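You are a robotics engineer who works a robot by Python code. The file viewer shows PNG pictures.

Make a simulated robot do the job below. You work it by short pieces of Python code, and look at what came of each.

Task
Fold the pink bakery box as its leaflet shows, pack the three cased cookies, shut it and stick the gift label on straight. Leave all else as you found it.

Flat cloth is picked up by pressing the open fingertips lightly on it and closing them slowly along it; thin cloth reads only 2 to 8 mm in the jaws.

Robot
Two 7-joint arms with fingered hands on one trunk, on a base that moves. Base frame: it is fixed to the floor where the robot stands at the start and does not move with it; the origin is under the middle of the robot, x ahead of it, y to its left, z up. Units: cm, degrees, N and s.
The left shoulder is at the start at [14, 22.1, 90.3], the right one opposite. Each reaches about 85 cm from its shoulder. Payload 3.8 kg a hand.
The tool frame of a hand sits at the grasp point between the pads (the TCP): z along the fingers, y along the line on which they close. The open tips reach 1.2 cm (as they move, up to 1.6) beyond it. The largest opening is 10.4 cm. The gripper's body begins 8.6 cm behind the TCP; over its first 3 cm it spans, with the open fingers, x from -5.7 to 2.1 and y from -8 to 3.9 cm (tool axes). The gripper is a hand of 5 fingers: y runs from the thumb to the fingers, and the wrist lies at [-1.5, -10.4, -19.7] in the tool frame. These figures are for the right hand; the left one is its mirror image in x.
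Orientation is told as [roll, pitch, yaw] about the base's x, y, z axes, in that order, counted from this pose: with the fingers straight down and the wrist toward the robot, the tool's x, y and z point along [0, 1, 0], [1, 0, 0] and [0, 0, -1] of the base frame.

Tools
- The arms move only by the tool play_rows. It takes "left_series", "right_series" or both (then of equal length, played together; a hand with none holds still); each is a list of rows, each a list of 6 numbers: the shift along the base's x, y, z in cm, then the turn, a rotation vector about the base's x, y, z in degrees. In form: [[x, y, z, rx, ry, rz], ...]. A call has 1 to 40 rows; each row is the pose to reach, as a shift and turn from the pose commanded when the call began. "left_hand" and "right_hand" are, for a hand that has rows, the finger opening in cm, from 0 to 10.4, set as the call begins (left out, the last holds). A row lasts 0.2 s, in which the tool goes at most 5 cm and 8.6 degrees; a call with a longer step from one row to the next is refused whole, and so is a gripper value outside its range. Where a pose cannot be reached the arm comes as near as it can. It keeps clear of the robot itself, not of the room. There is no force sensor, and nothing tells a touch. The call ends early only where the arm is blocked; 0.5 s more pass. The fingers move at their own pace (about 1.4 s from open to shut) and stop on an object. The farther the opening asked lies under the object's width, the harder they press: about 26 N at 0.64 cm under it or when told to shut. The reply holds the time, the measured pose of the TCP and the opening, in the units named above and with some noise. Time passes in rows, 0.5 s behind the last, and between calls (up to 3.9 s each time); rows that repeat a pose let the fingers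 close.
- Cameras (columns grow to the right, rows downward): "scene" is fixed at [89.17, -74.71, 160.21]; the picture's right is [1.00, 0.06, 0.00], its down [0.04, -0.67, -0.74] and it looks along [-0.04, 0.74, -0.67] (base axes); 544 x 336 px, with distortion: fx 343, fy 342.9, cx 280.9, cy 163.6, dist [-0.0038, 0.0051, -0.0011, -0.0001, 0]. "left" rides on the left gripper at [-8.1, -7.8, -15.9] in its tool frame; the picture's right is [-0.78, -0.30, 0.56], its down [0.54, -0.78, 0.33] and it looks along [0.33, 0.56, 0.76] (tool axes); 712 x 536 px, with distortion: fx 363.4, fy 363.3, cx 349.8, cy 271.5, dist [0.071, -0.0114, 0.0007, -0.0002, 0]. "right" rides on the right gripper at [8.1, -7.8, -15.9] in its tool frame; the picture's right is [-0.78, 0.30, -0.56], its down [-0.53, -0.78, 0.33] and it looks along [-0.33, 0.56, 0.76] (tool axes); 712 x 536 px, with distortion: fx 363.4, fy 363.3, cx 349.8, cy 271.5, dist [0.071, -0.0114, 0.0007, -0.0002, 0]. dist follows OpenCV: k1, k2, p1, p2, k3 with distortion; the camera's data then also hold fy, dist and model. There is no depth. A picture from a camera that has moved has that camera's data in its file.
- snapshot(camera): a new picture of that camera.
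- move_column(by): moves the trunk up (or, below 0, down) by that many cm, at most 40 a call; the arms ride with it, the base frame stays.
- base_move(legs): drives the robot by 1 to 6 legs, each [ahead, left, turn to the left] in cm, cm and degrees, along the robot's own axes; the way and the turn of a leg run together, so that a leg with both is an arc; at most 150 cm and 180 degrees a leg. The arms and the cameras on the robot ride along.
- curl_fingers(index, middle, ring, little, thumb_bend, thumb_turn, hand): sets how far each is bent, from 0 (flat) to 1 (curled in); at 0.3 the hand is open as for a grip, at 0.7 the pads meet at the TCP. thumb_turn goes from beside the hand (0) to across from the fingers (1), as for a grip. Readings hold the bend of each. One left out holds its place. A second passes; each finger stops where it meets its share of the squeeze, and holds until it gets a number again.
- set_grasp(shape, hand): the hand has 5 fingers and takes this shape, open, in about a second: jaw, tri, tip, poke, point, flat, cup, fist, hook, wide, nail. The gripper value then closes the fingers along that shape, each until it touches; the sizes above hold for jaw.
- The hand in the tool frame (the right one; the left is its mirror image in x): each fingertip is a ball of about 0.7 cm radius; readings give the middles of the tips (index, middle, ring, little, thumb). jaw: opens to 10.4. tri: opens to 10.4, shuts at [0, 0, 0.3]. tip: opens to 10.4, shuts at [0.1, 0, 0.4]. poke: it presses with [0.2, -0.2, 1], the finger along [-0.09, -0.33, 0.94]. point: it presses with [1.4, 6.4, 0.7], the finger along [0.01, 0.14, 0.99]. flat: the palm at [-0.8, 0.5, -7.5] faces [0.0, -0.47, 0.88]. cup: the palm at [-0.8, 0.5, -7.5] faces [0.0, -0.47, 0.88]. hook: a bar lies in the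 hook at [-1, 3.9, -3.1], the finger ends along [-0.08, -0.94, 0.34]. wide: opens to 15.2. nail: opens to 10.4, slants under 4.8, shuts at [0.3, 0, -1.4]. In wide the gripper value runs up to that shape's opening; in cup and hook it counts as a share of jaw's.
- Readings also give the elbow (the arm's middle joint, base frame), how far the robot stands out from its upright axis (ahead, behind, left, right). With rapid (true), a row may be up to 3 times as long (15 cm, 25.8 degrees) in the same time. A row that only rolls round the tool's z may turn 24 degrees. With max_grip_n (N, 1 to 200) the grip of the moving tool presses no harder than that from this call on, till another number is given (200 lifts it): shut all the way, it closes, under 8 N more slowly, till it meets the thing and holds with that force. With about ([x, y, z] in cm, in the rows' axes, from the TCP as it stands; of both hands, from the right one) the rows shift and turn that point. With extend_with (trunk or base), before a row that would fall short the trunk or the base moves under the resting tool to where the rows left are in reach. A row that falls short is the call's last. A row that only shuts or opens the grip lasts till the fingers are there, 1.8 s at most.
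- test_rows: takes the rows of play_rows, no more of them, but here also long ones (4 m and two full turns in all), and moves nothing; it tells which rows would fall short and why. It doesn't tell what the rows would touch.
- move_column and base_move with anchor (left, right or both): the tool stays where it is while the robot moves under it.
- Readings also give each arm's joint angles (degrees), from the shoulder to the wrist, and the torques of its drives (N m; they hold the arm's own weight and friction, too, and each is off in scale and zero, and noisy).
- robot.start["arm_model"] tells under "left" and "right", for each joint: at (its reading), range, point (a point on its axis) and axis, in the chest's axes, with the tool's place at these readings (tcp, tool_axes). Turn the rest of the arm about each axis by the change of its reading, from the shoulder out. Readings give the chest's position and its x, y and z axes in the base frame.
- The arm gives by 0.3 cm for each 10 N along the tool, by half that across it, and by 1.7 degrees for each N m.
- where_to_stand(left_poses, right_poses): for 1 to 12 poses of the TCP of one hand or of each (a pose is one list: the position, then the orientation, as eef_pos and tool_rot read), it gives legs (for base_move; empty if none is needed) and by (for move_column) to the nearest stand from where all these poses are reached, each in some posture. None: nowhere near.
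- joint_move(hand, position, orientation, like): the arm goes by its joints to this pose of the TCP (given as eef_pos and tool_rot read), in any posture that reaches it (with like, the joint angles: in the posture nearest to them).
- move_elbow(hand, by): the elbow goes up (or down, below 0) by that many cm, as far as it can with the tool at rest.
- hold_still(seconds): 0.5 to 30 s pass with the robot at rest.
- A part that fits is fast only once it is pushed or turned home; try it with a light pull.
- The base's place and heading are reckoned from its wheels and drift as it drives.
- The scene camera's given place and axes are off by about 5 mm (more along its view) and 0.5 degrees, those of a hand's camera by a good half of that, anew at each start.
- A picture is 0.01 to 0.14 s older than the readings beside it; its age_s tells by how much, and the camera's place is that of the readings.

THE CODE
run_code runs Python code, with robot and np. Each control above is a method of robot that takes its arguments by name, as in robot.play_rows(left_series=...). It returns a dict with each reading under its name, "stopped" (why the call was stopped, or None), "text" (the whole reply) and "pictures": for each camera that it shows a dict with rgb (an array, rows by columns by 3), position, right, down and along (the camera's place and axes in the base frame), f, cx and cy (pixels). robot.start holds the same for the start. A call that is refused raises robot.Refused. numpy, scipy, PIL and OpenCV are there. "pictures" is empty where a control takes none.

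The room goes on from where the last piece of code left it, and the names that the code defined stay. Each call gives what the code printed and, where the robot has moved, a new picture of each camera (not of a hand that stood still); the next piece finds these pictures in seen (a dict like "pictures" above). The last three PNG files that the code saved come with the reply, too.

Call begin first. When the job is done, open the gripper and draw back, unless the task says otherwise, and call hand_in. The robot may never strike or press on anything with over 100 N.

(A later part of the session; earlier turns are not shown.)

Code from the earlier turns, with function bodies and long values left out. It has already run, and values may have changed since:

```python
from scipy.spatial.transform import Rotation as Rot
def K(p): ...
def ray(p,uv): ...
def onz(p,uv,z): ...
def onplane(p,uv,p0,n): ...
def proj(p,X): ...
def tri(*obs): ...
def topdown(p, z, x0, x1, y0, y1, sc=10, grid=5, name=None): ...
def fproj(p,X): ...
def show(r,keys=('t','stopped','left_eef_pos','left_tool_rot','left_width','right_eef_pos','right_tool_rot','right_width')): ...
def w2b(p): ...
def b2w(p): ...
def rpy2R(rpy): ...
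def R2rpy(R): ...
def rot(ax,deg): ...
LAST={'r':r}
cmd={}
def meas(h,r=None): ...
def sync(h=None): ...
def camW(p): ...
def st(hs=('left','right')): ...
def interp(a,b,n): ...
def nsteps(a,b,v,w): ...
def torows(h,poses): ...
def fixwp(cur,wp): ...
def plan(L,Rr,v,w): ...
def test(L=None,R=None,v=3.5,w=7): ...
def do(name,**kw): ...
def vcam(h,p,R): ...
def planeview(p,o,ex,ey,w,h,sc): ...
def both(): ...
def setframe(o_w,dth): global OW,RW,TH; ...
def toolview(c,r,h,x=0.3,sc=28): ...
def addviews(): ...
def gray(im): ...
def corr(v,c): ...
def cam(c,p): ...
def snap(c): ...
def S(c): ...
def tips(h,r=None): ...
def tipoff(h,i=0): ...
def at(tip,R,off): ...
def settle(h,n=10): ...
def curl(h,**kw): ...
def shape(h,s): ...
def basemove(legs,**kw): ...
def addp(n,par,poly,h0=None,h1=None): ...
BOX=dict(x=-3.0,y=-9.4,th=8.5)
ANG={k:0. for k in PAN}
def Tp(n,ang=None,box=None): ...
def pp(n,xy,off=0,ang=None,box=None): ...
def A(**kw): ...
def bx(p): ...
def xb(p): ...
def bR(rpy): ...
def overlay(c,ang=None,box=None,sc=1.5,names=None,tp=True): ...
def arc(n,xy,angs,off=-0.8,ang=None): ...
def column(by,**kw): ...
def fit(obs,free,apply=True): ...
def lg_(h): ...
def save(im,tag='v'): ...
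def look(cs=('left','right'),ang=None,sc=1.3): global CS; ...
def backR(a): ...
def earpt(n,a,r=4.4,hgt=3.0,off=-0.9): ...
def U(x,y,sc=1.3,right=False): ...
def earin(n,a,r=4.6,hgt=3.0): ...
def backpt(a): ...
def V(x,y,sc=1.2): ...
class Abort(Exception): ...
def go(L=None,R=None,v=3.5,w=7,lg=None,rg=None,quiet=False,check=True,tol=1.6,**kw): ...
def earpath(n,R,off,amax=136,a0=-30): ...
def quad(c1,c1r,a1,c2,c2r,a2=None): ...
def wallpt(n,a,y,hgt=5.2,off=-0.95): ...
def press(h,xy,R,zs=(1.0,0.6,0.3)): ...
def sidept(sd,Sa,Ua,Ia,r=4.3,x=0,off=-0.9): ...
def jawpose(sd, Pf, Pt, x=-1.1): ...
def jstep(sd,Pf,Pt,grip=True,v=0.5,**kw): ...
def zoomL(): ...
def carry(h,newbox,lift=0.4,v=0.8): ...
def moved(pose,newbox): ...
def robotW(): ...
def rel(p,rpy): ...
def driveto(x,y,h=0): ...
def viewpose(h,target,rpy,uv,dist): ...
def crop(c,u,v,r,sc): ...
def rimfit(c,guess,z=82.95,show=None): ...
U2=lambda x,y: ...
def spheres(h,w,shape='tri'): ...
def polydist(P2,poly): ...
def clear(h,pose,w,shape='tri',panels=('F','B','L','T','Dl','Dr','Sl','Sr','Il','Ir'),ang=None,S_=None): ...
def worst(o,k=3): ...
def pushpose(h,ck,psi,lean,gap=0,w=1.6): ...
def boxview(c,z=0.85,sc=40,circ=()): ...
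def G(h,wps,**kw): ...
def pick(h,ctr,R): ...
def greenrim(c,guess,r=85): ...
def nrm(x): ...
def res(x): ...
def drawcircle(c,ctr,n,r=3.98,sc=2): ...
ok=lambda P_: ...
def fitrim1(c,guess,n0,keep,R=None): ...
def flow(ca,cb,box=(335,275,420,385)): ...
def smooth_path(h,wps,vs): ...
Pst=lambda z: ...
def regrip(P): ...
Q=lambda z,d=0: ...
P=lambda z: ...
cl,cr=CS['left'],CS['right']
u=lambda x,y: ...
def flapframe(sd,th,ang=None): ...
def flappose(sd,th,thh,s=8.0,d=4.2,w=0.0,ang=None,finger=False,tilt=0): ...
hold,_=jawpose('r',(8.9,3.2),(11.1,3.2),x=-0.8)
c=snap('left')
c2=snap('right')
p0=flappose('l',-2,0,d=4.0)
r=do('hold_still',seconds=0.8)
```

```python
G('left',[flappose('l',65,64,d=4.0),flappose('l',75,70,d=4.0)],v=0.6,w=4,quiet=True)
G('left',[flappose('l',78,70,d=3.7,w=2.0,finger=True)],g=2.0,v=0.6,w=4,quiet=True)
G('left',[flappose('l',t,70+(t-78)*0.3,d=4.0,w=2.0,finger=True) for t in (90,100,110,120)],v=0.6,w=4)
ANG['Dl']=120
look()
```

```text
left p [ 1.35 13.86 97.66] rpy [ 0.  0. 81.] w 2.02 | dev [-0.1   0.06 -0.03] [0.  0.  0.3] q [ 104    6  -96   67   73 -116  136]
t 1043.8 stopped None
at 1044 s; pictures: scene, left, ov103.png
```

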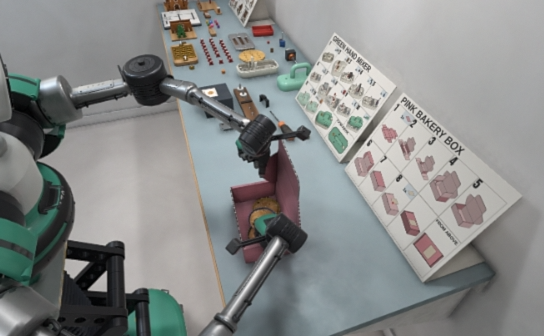

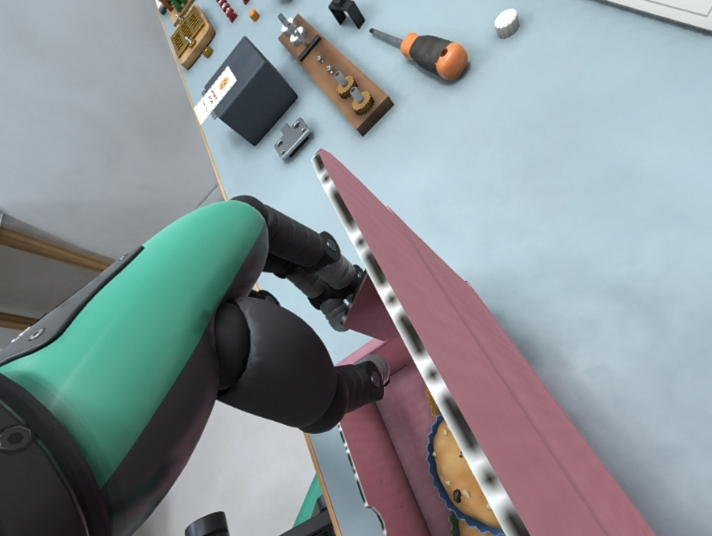

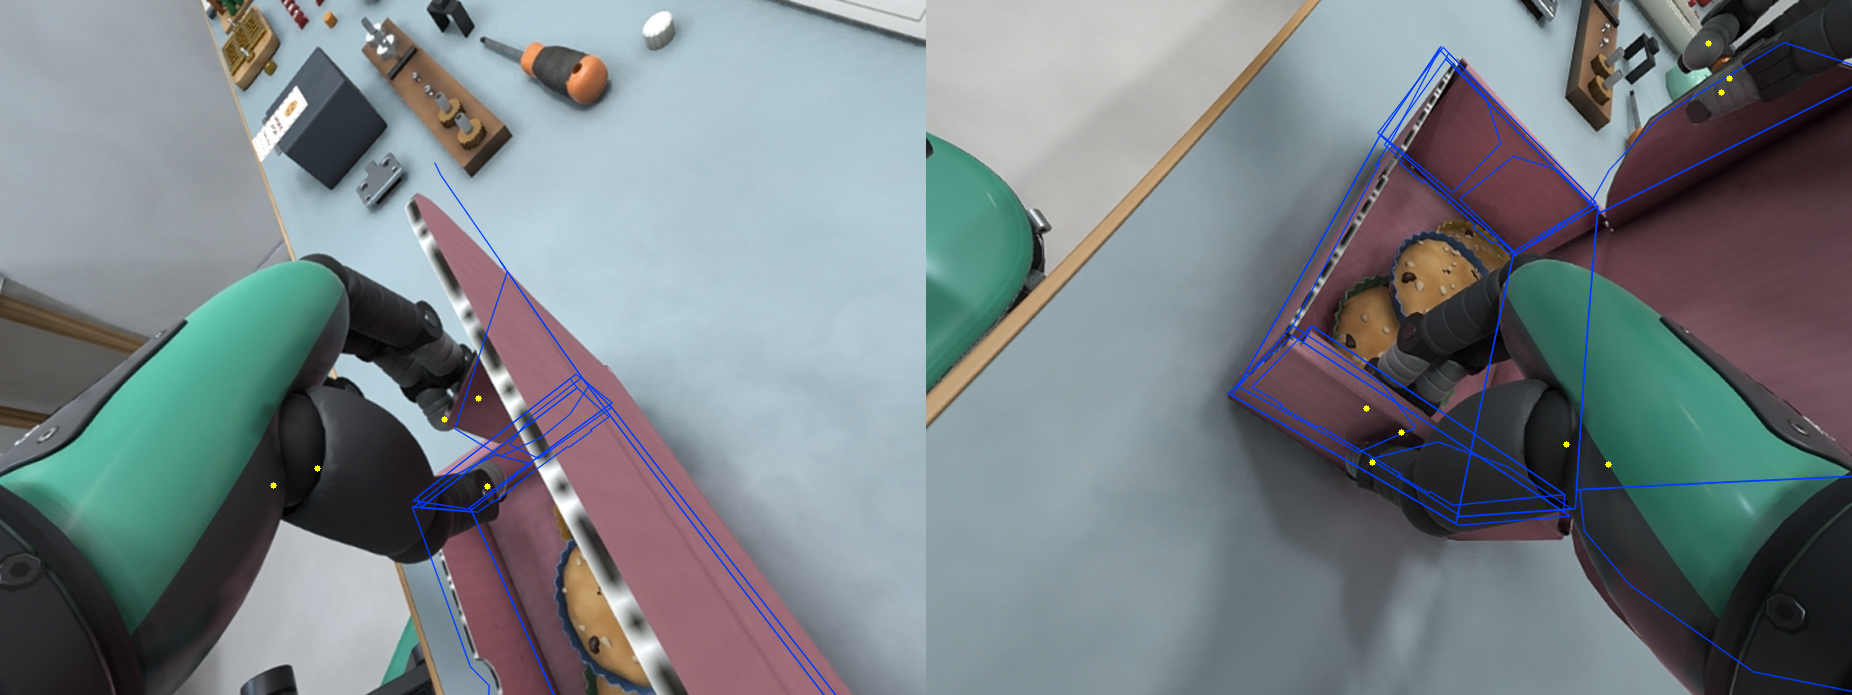

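```python
G('left',[flappose('l',t,70+(t-78)*0.3,d=4.0,w=2.0,finger=True) for t in (100,85)],v=0.6,w=4,quiet=True)
pb=flappose('l',62,62,d=4.0,w=5.0,finger=True)
G('left',[pb],g=5.0,v=0.8,w=4,quiet=True)
do('hold_still',seconds=0.7)
ANG['Dl']=78
look(sc=1.3)
```

```text
at 1048 s; pictures: scene, left, ov104.png
```

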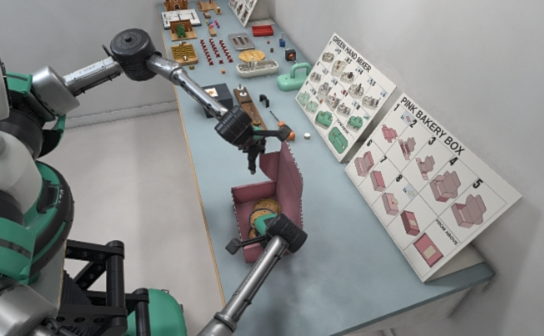

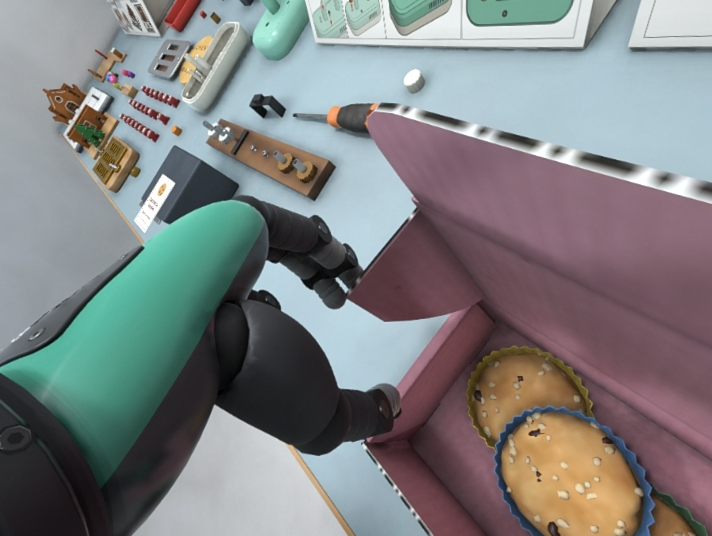

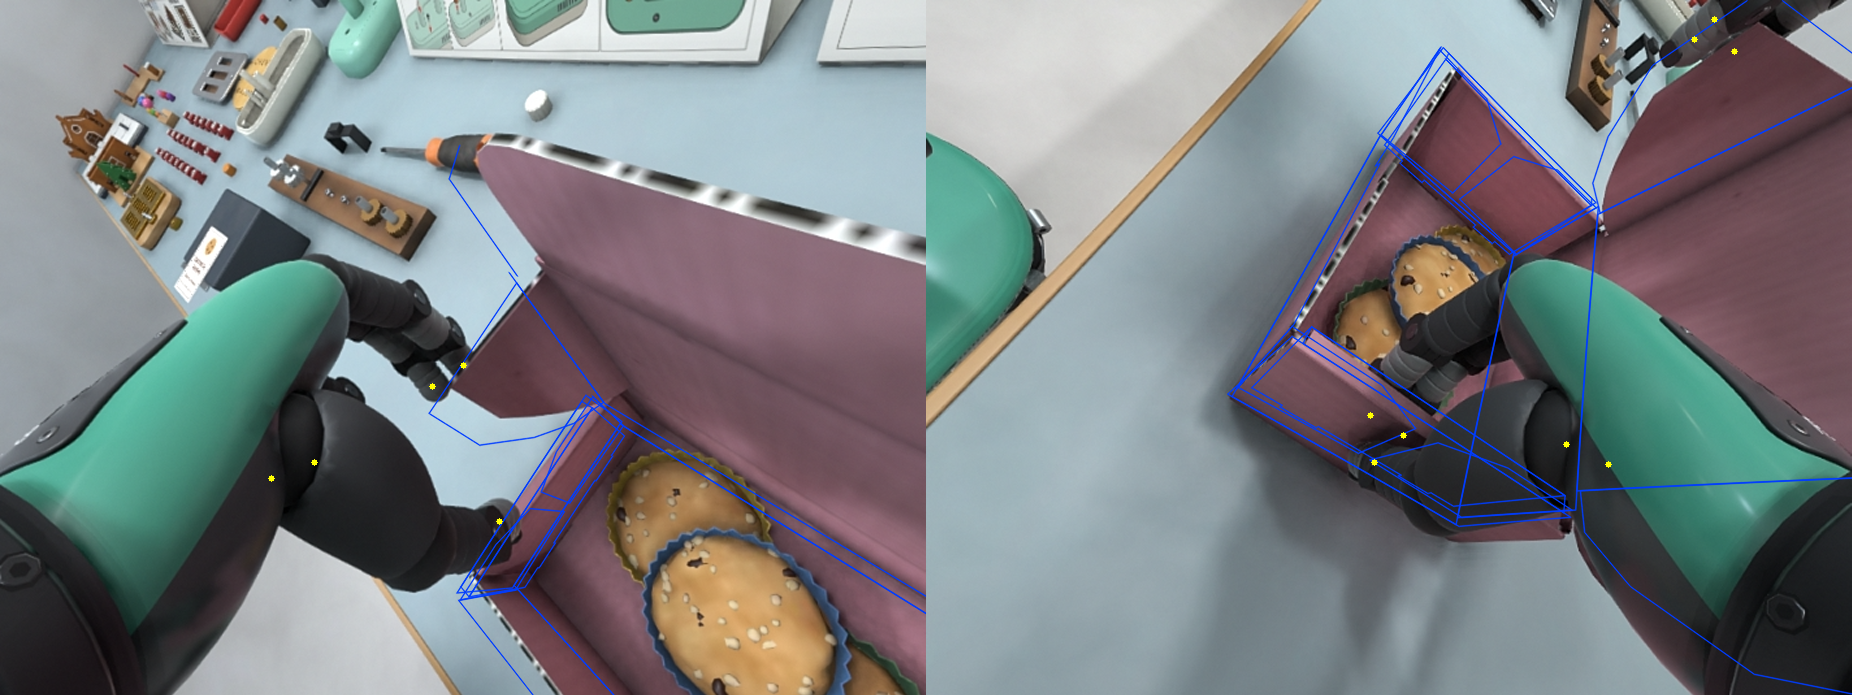

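```python
cl,cr=CS['left'],CS['right']
fit([(cl,'Dl',(22.6,14.75),(348,295)),(cl,'Dl',(18.3,14.75),(385,321)),(cl,'L',(25.25,9.1),(413,198)),(cl,'F',(-12.85,9.9),(364,445)),
     (cr,'F',(-12.85,9.9),U(1456,72,right=True)),(cr,'B',(12.85,9.9),U(1604,232,right=True)),(cr,'base',(-6.4,-10.3),U(1231,394,right=True)),(cr,'Dl',(22.6,14.75),U(1748,27,right=True))],['x','y','th','L','Dl'])
save(np.hstack([overlay(cl,None,sc=1.3),overlay(cr,None,sc=1.3)]))
print(xb(tips('right')[[0,1,4]]))
```

```text
{'x': -0.6, 'y': 7.2, 'th': -6.2, 'L': 0.5, 'Dl': 68.8} res [-3.  4. -1. -0.  2.  8.  2. -4.  6. -1.  7. -0.  2.  2. 15. -9.]
[[ -1.78  -9.01   3.1 ]
 [ -0.16  -8.96   3.31]
 [ -0.91 -10.68   3.28]]
at 1048 s; pictures: v105.png
```

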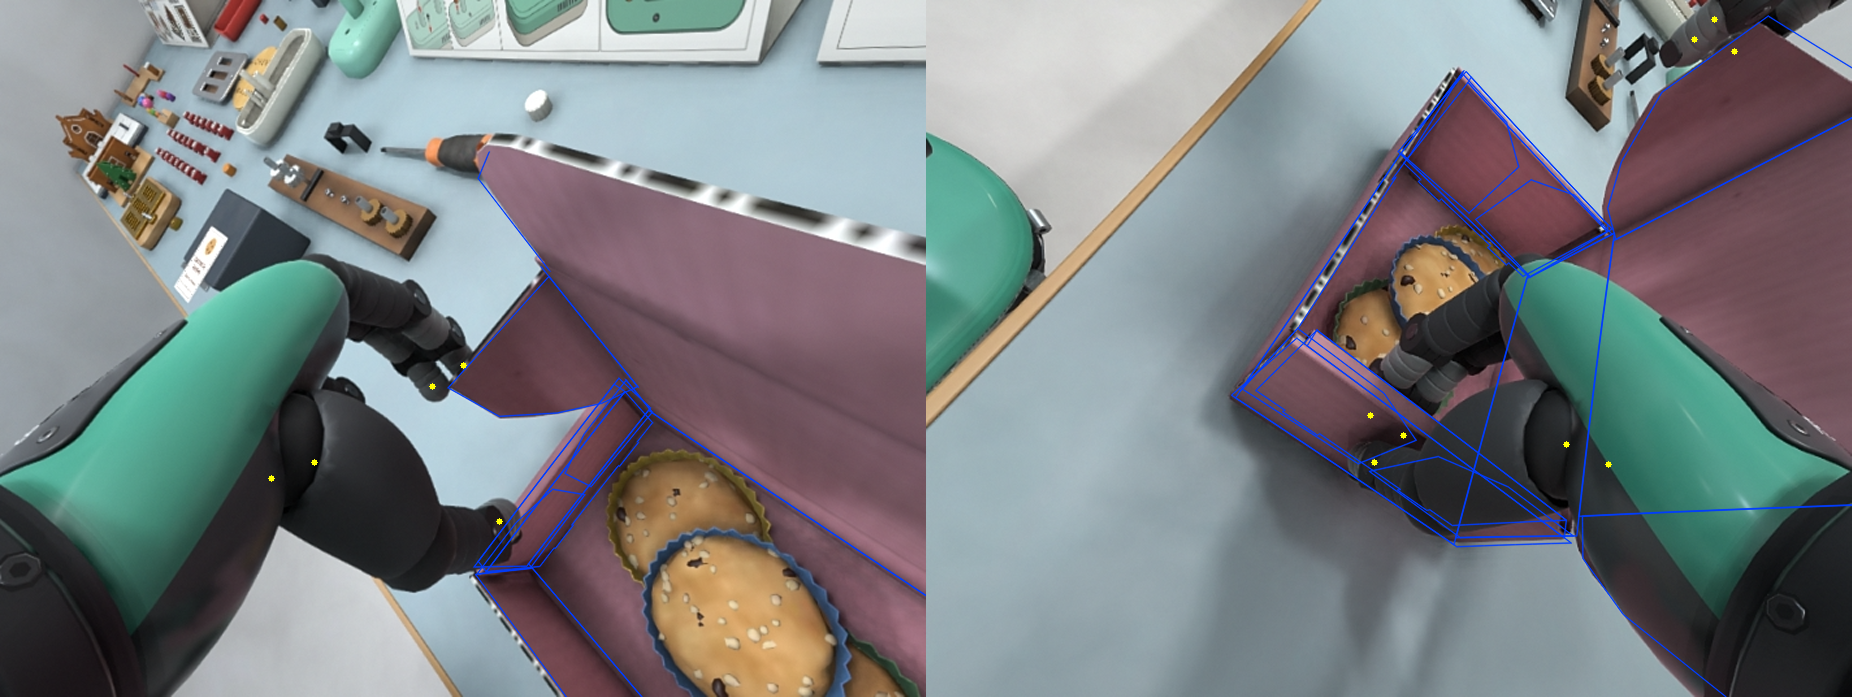

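```python
def overbend(sd,ths,d=4.3,s=8.0,w=2.0,y0=68,k=0.25,snapit=True):
    h='left' if sd=='l' else 'right'
    G(h,[flappose(sd,t,y0+(t-70)*k,d=d,s=s-0.004*(t-70),w=w,finger=True) for t in ths],v=0.6,w=4,g=w,quiet=True)
overbend('l',[66])
overbend('l',[80,95,110,122,132])
st(('left',))
c1,c1r=snap('left'),snap('right')
overbend('l',[115,95,80])
G('left',[flappose('l',72,64,d=4.3,w=5.0,finger=True)],g=5.0,v=0.8,w=4,quiet=True);do('hold_still',seconds=0.6)
cl,cr=snap('left'),snap('right')
quad(c1,c1r,A(Dl=125),cl,cr,A(Dl=90))
```

```text
left p [ 2.31 12.18 97.23] rpy [ 0.1  0.  77.3] w 1.91 | dev [0.14 0.05 0.05] [0.  0.1 0. ] q [ 109    2 -105   64   81 -109  134]
t 1051.9 stopped None
at 1056 s; pictures: scene, left, v106.png
```

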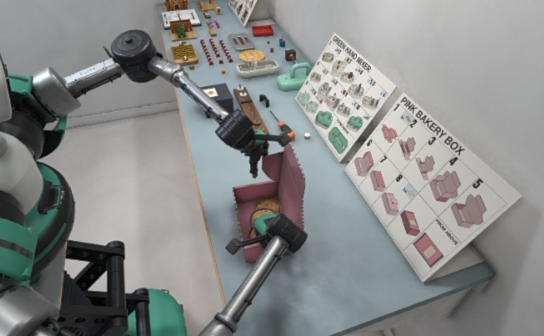

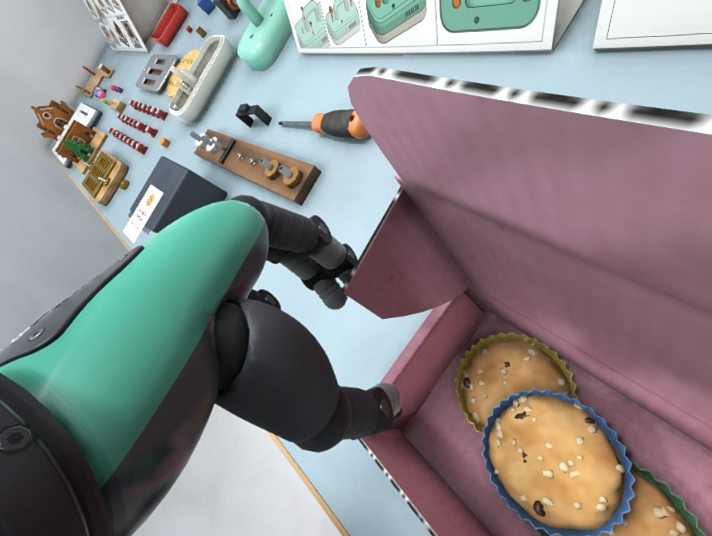

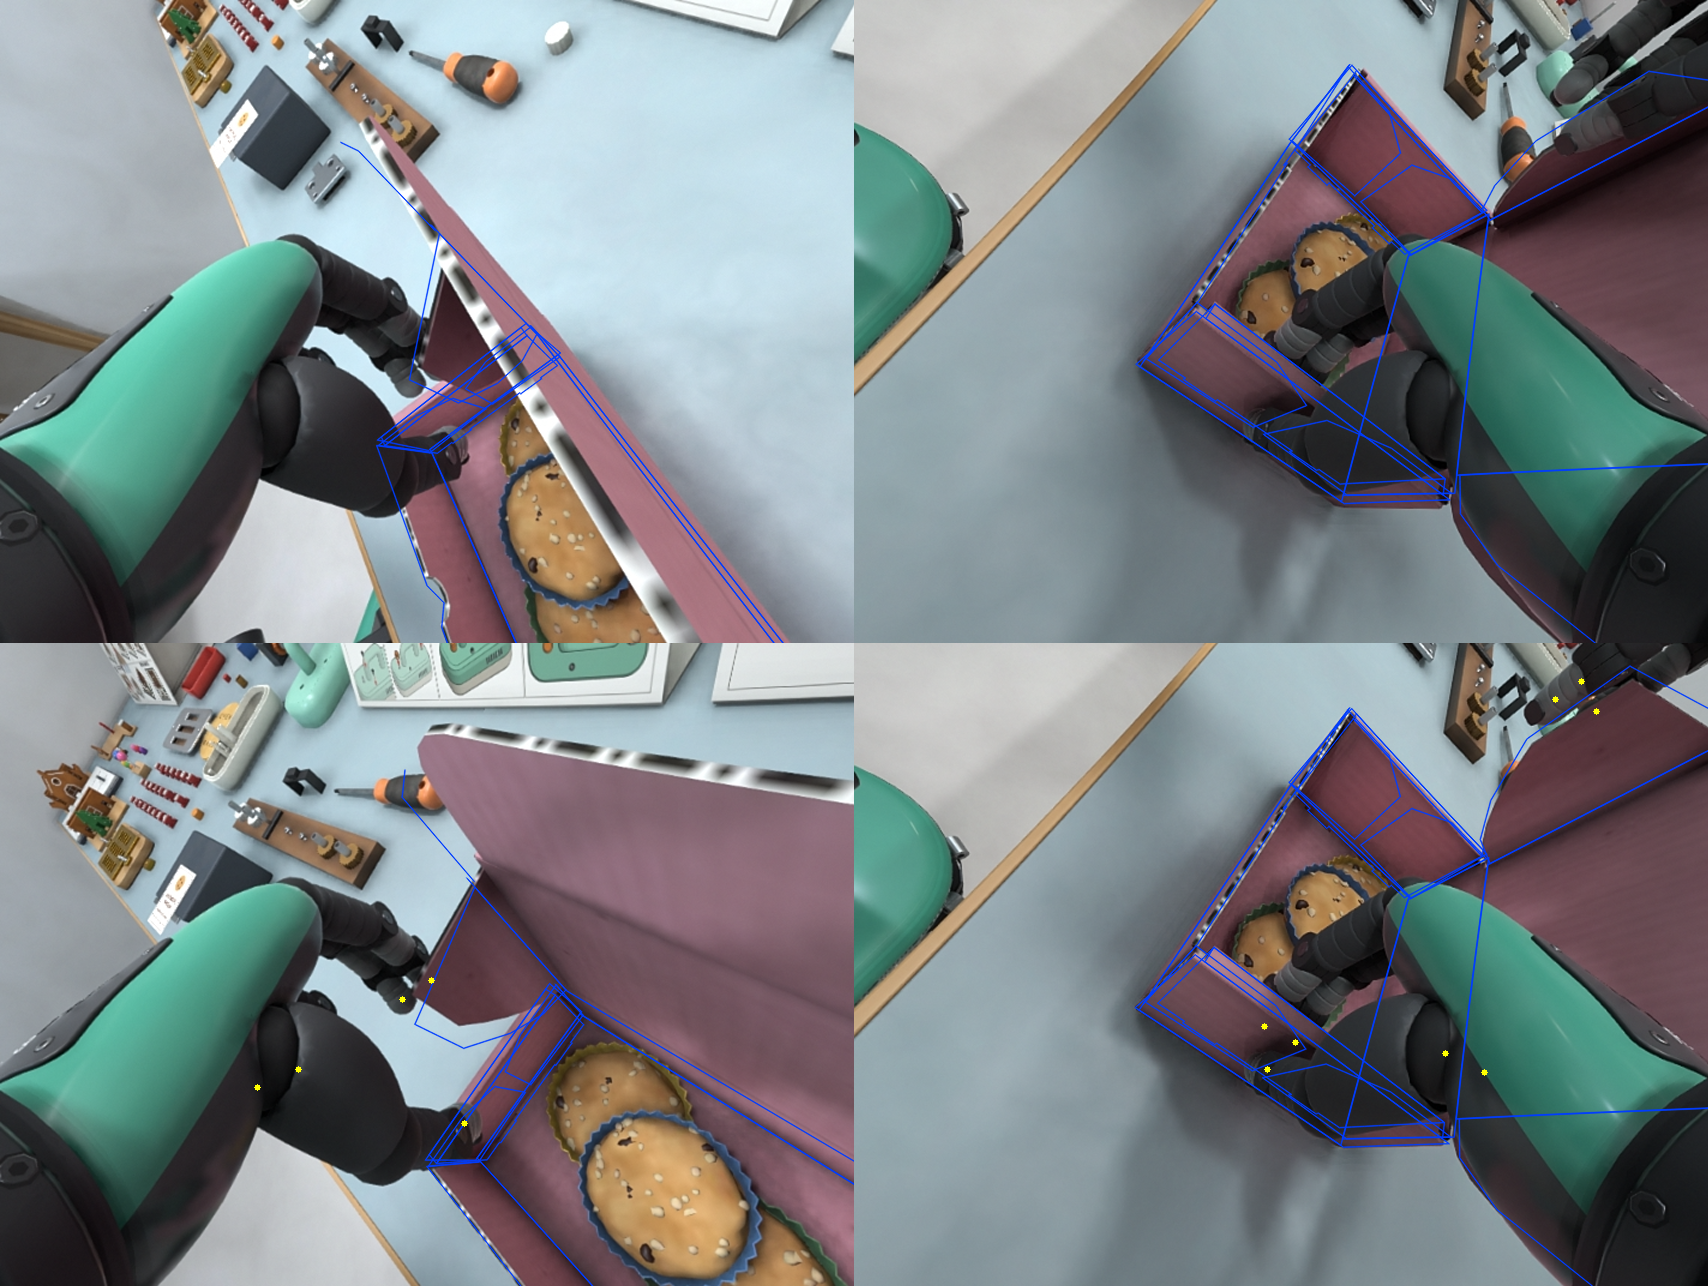

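```python
keepB,keepA=dict(BOX),dict(ANG)
fit([(c1,'Dl',(22.6,14.75),V(418,365)),(c1,'base',(-6.4,10.3),V(428,447)),(c1r,'F',(-12.85,9.9),V(1362,72)),(c1r,'B',(12.85,9.9),V(1494,224)),(c1r,'base',(-6.4,-10.3),V(1141,361)),(c1,'T',(31.1,7.2),V(362,120))][:1]+[(c1r,'F',(-12.85,9.9),V(1362,72)),(c1r,'B',(12.85,9.9),V(1494,224)),(c1r,'base',(-6.4,-10.3),V(1141,361)),(c1,'T',(31.1,7.2),V(362,120))],['x','y','th','L','Dl'],apply=False)
fit([(cl,'Dl',(22.6,14.75),(345,292)),(cl,'Dl',(18.3,14.75),(383,319)),(cl,'L',(25.25,9.1),(397,177)),(cl,'F',(-12.85,9.9),(360,440)),(cl,'T',(31.1,7.2),(357,70)),
     (cr,'F',(-12.85,9.9),V(1349,712)),(cr,'B',(12.85,9.9),V(1483,862)),(cr,'base',(-6.4,-10.3),V(1139,1007))],['x','y','th','L','Dl'])
save(overlay(cl,None,sc=2))
```

```text
{'x': -0.1, 'y': 7.2, 'th': -8.4, 'L': 0.1, 'Dl': 122.1} res [-0.  1. -1.  1.  1. -2.  2. -1.  1.  1.]
{'x': -0.4, 'y': 7.2, 'th': -6.0, 'L': -2.8, 'Dl': 81.9} res [-3.  3. -3.  3.  2.  3. -3. -7.  4. -0.  2. -2.  5. -4.  1.  4.]
at 1056 s; pictures: v107.png
```

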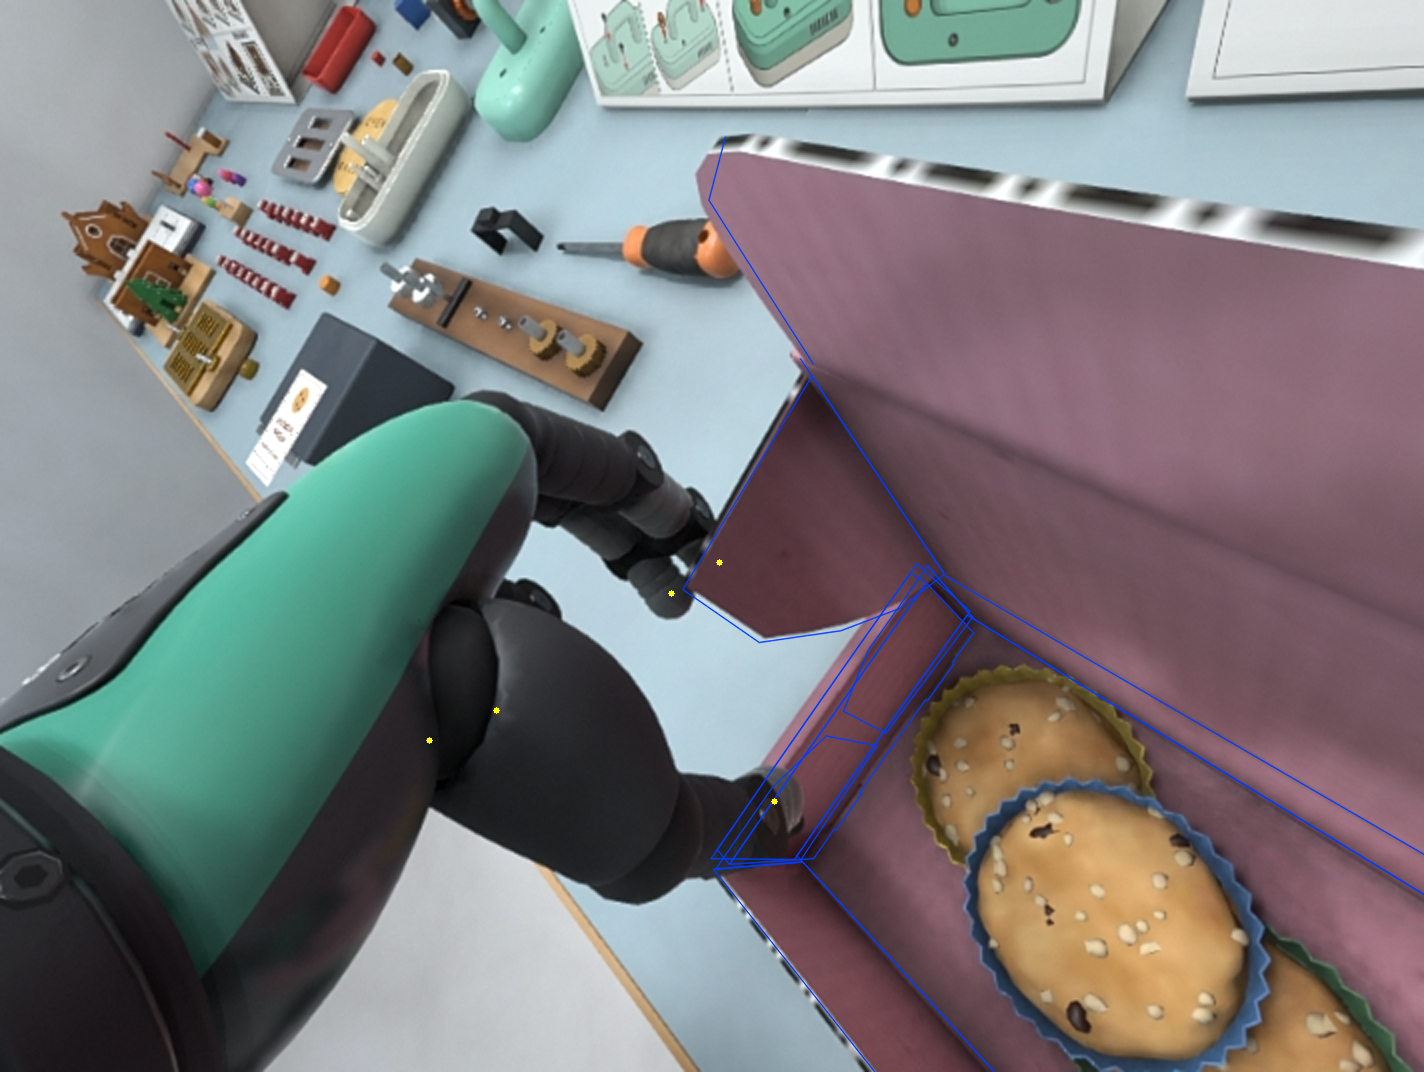

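```python
overbend('l',[78])
overbend('l',[95,110,125,135,143],k=0.22)
c1,c1r=snap('left'),snap('right')
overbend('l',[125,105,88],k=0.22)
G('left',[flappose('l',78,60,d=4.6,w=5.0,finger=True)],g=5.0,v=0.8,w=4,quiet=True);do('hold_still',seconds=0.6)
cl,cr=snap('left'),snap('right')
quad(c1,c1r,A(Dl=132),cl,cr,A(Dl=91))
```

```text
at 1064 s; pictures: scene, left, v108.png
```

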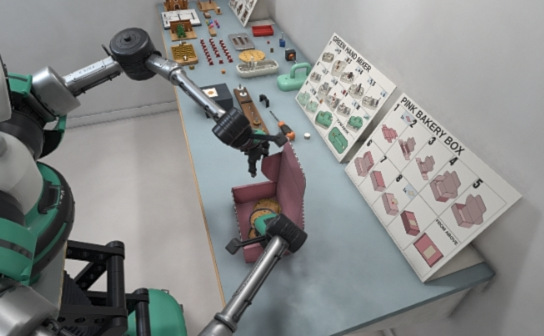

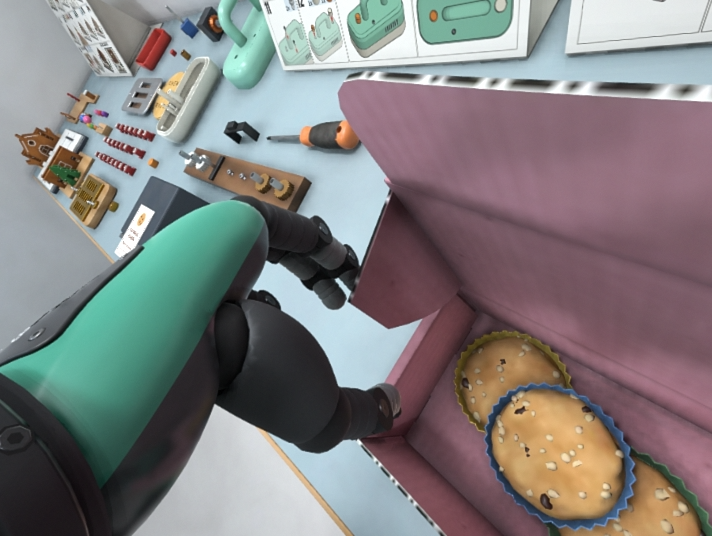

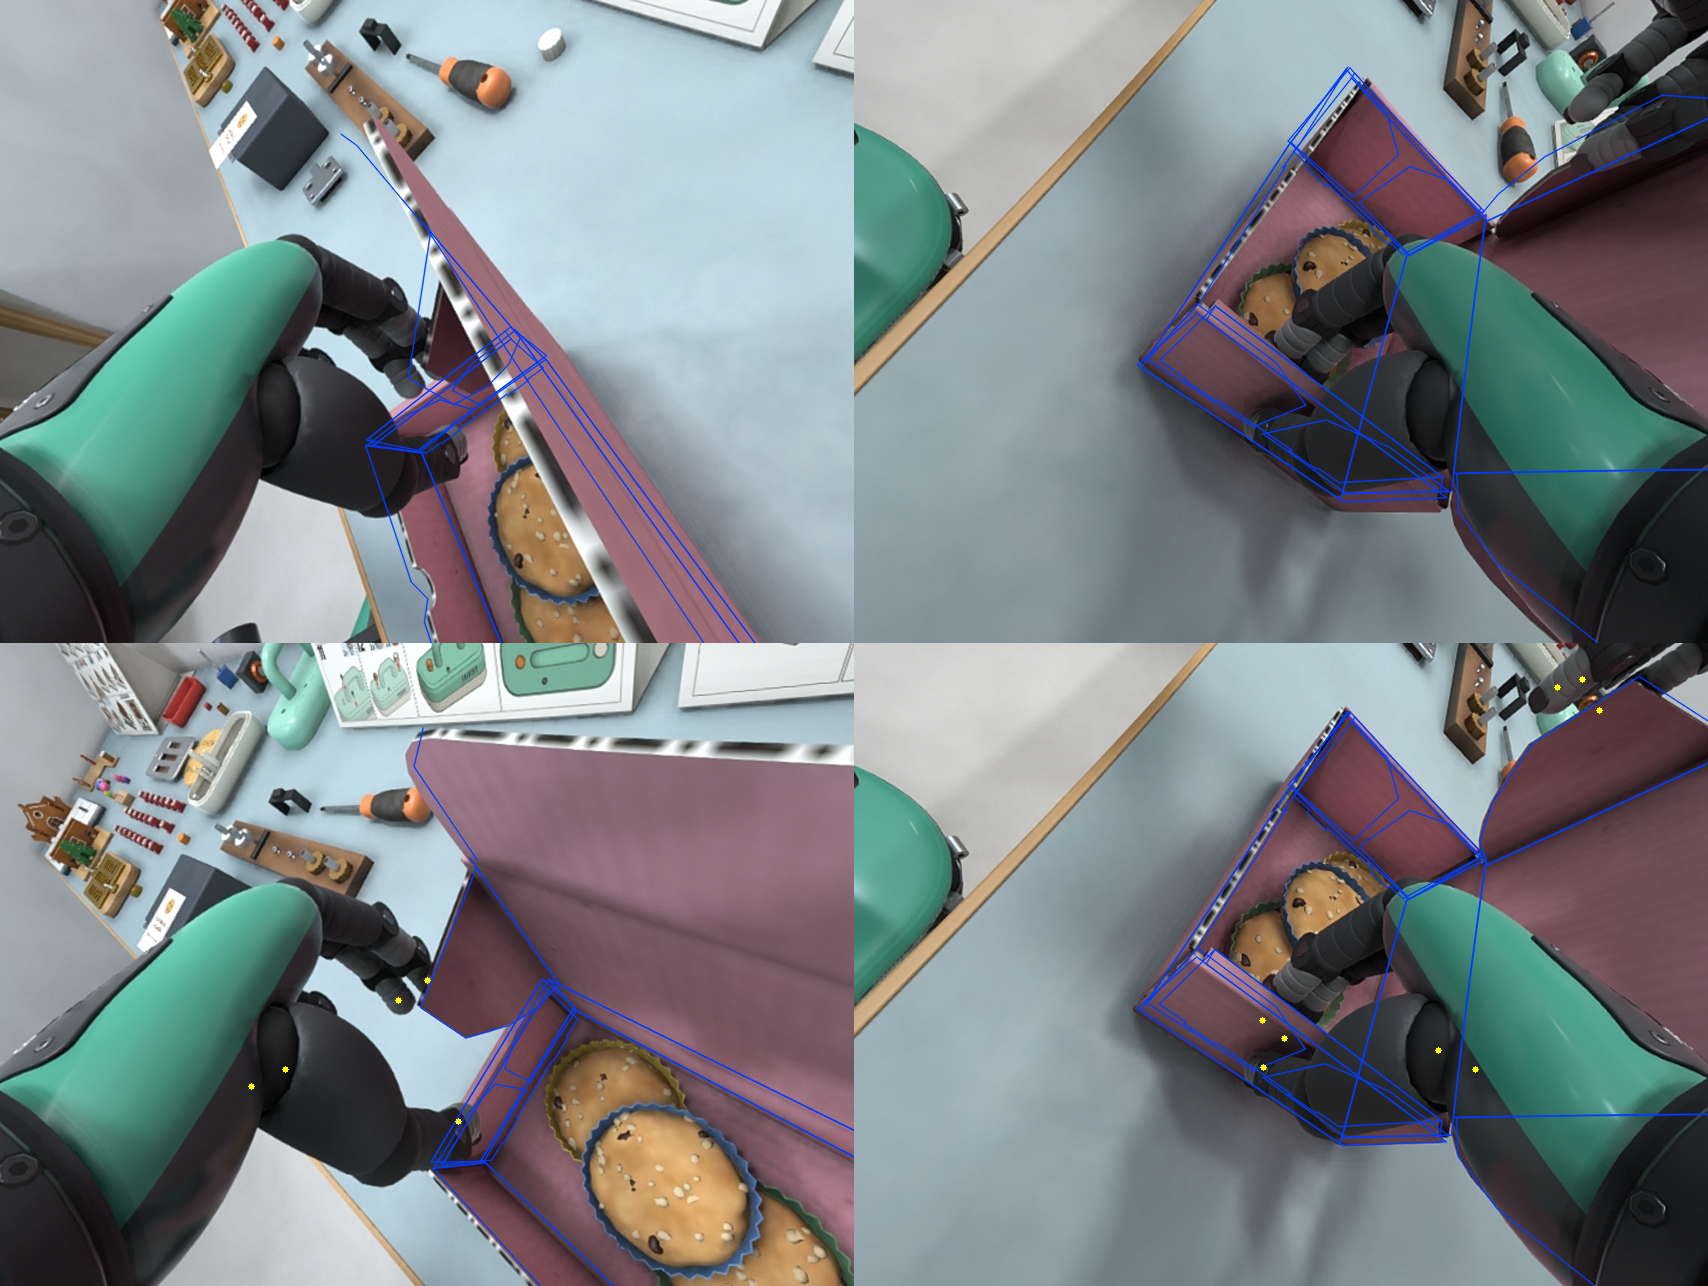

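```python
ANG['Dl']=91
p,R=cmd['left']
G('left',[(p+[0,0.5,6],R),(p+[-8,5,9],bR([0,0,30]))],v=2,quiet=True)
def holdpose(sd,x,z,lean,w=0):
    g=1 if sd=='l' else -1
    R=bR([0,0,-90*g]);ey=bx([0,1,0])-bx([0,0,0])
    R=Rot.from_rotvec(-np.radians(lean)*ey).as_matrix()@R
    return (bx([x,g*9.85,z])-R@np.array([0,0,0.36]),R)
for x in (-4.2,-3.4,-2.6):
    for lean in (0,10,20):
        ps=holdpose('l',x,3.6,lean)
        print(x,lean,worst(clear('left',ps,1.0,panels=('F','B','L','T','Dl')),2),worst(clear('left',ps,3.5,panels=('F','B','L','T','Dl')),2))
```

```text
-4.2 0 [('Dl', (0.2, 69)), ('F', (0.6, 3))] [('Dl', (0.2, 69)), ('F', (0.6, 3))]
-4.2 10 [('F', (0.0, 6)), ('Dl', (2.1, 68))] [('F', (0.0, 6)), ('Dl', (2.1, 68))]
-4.2 20 [('F', (-0.5, 6)), ('table', (2.7, 0))] [('F', (-0.5, 6)), ('table', (2.7, 0))]
-3.4 0 [('Dl', (-0.6, 69)), ('F', (1.4, 3))] [('Dl', (-0.6, 69)), ('F', (1.4, 3))]
-3.4 10 [('F', (0.8, 6)), ('Dl', (1.3, 69))] [('F', (0.8, 6)), ('Dl', (1.3, 69))]
-3.4 20 [('F', (0.1, 7)), ('table', (2.7, 0))] [('F', (0.2, 7)), ('table', (2.7, 0))]
-2.6 0 [('Dl', (-1.3, 69)), ('F', (2.2, 3))] [('Dl', (-1.3, 69)), ('F', (2.2, 3))]
-2.6 10 [('Dl', (0.5, 69)), ('F', (1.6, 7))] [('Dl', (0.5, 69)), ('F', (1.6, 6))]
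-2.6 20 [('F', (0.9, 7)), ('Dl', (2.2, 41))] [('F', (0.9, 7)), ('Dl', (2.2, 41))]
at 1066 s; pictures: scene, left
```

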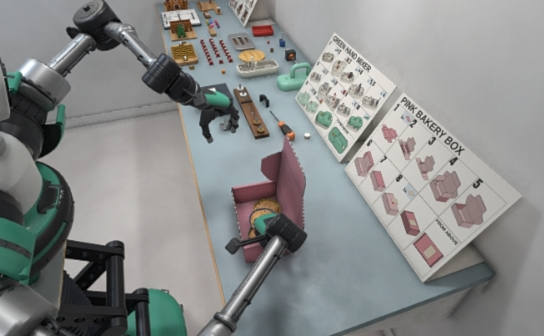

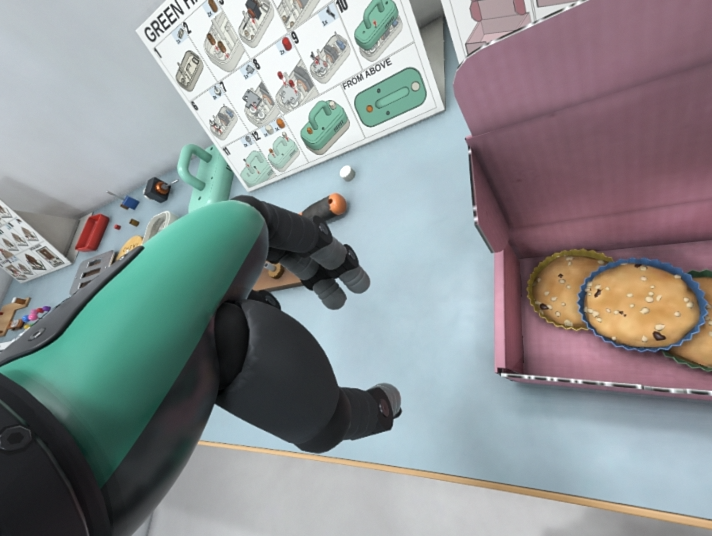

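```python
NB=dict(x=-1.8,y=8.0,th=2.5)
ps=moved(cmd['right'],NB)
G('right',[ps],v=0.6,w=1.5,quiet=True);BOX.update(NB)
G('right',[ps],g=3.8,quiet=True);do('hold_still',seconds=0.6)
G('right',[(ps[0]+[0,0,8],ps[1]),(ps[0]+[-7,-3,13],bR([0,0,45]))],v=2,quiet=True)
hl=holdpose('l',-2.7,3.6,20);ax=-hl[1][:,2]
G('left',[(np.array([-13,24,101.]),bR([0,0,-30])),(hl[0]+ax*11,hl[1])],g=3.5,quiet=True)
look()
```

```text
at 1077 s; pictures: scene, right, left, ov109.png
```

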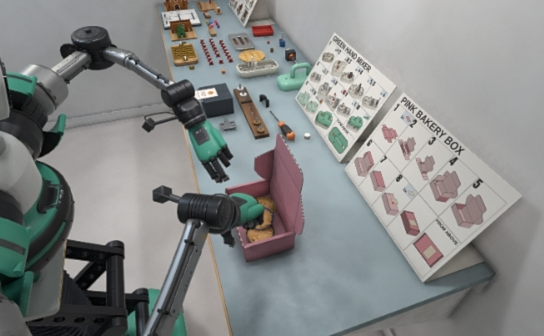

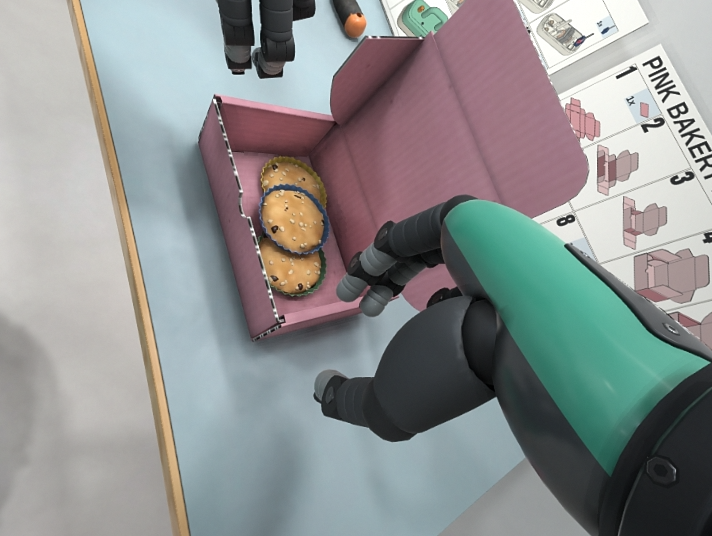

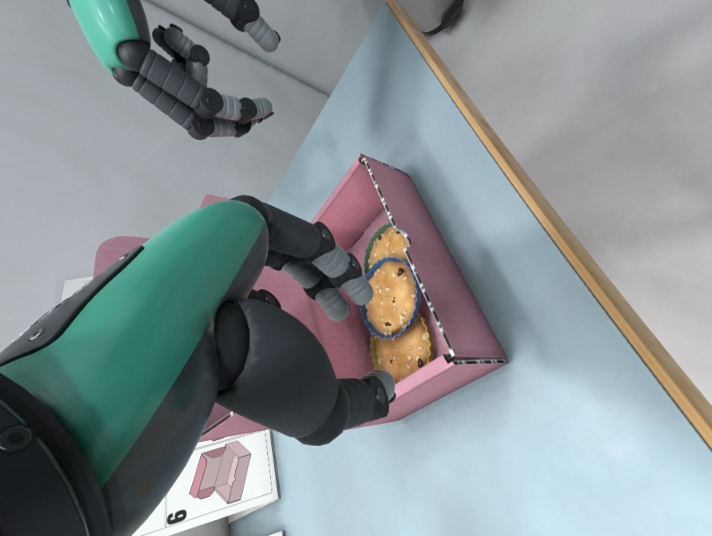

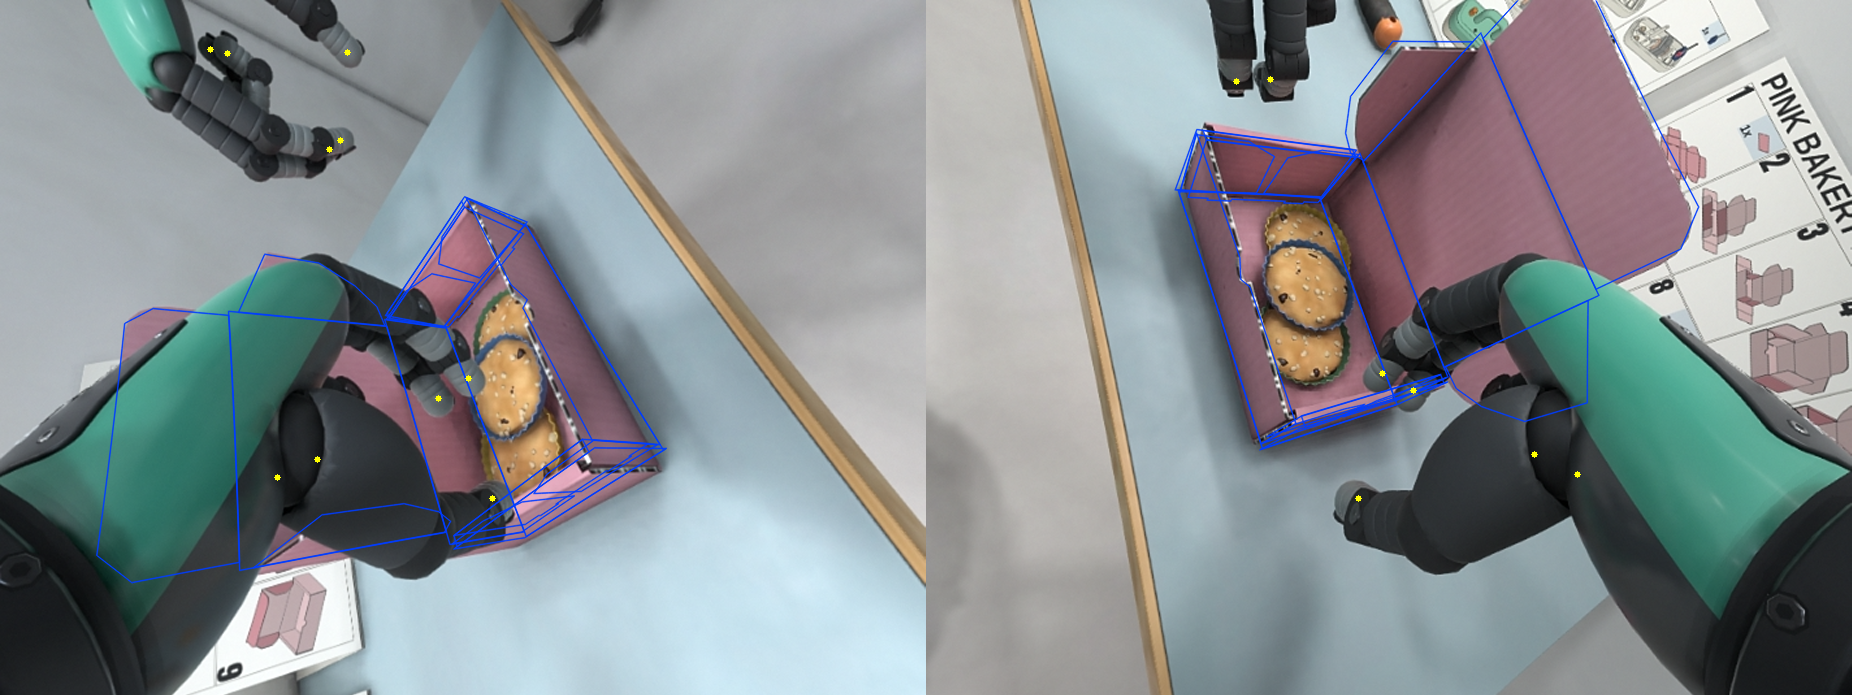

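```python
cl,cr=CS['left'],CS['right']
fit([(cl,'base',(-6.4,10.3),(507,362)),(cl,'base',(-6.4,-10.3),(410,175)),(cl,'Sr',(-6.5,-16.7),(361,153)),(cl,'F',(-12.85,9.9),(451,358)),(cl,'base',(6.4,10.3),(399,420)),(cl,'Dr',(22.6,-14.75),(206,195)),
     (cr,'base',(-6.4,-10.3),(253,341)),(cr,'Sl',(-6.5,16.7),(214,95)),(cr,'base',(-6.4,10.3),(198,141)),(cr,'Dl',(22.6,14.75),(363,37)),(cr,'L',(25.25,9.1),(432,33))],['x','y','th','L','Dl','Dr'])
hl=holdpose('l',-2.7,3.6,20);ax=-hl[1][:,2]
G('left',[(hl[0]+ax*7,hl[1]),hl],v=1.5,quiet=True)
G('left',[hl],g=0,quiet=True,max_grip_n=26)
p0=flappose('r',ANG['Dr'],ANG['Dr'],d=4.0)
test(R=[(p0[0]+[-3,-5,8],p0[1]),p0,flappose('r',40,43),flappose('r',75,70),flappose('r',110,76,w=2.0,finger=True),flappose('r',143,84,w=2.0,finger=True)])
G('right',[(p0[0]+[-8,-6,8],p0[1]),(p0[0]+[0,-1,6],p0[1])],g=4,quiet=True,max_grip_n=16)
print(LAST['r']['left_width'])
look()
```

```text
{'x': -1.6, 'y': 8.4, 'th': -0.9, 'L': -2.2, 'Dl': 94.6, 'Dr': 4.4} res [-0. -1. -1. -2.  1.  1. -1. -2. -1. -3. -2. -1. -1. -3.  2. -1.  1. -2.  3. -1. -1. -6.]
every row is in reach
right fingertips at the last pose, as now bent (base frame): [[86.9, -22.8, 97.1], [85.4, -23.6, 97.2], [82.5, -21.3, 103.0], [81.4, -21.6, 103.7], [83.8, -18.4, 97.2]]
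0.45
at 1084 s; pictures: scene, right, left, ov110.png
```

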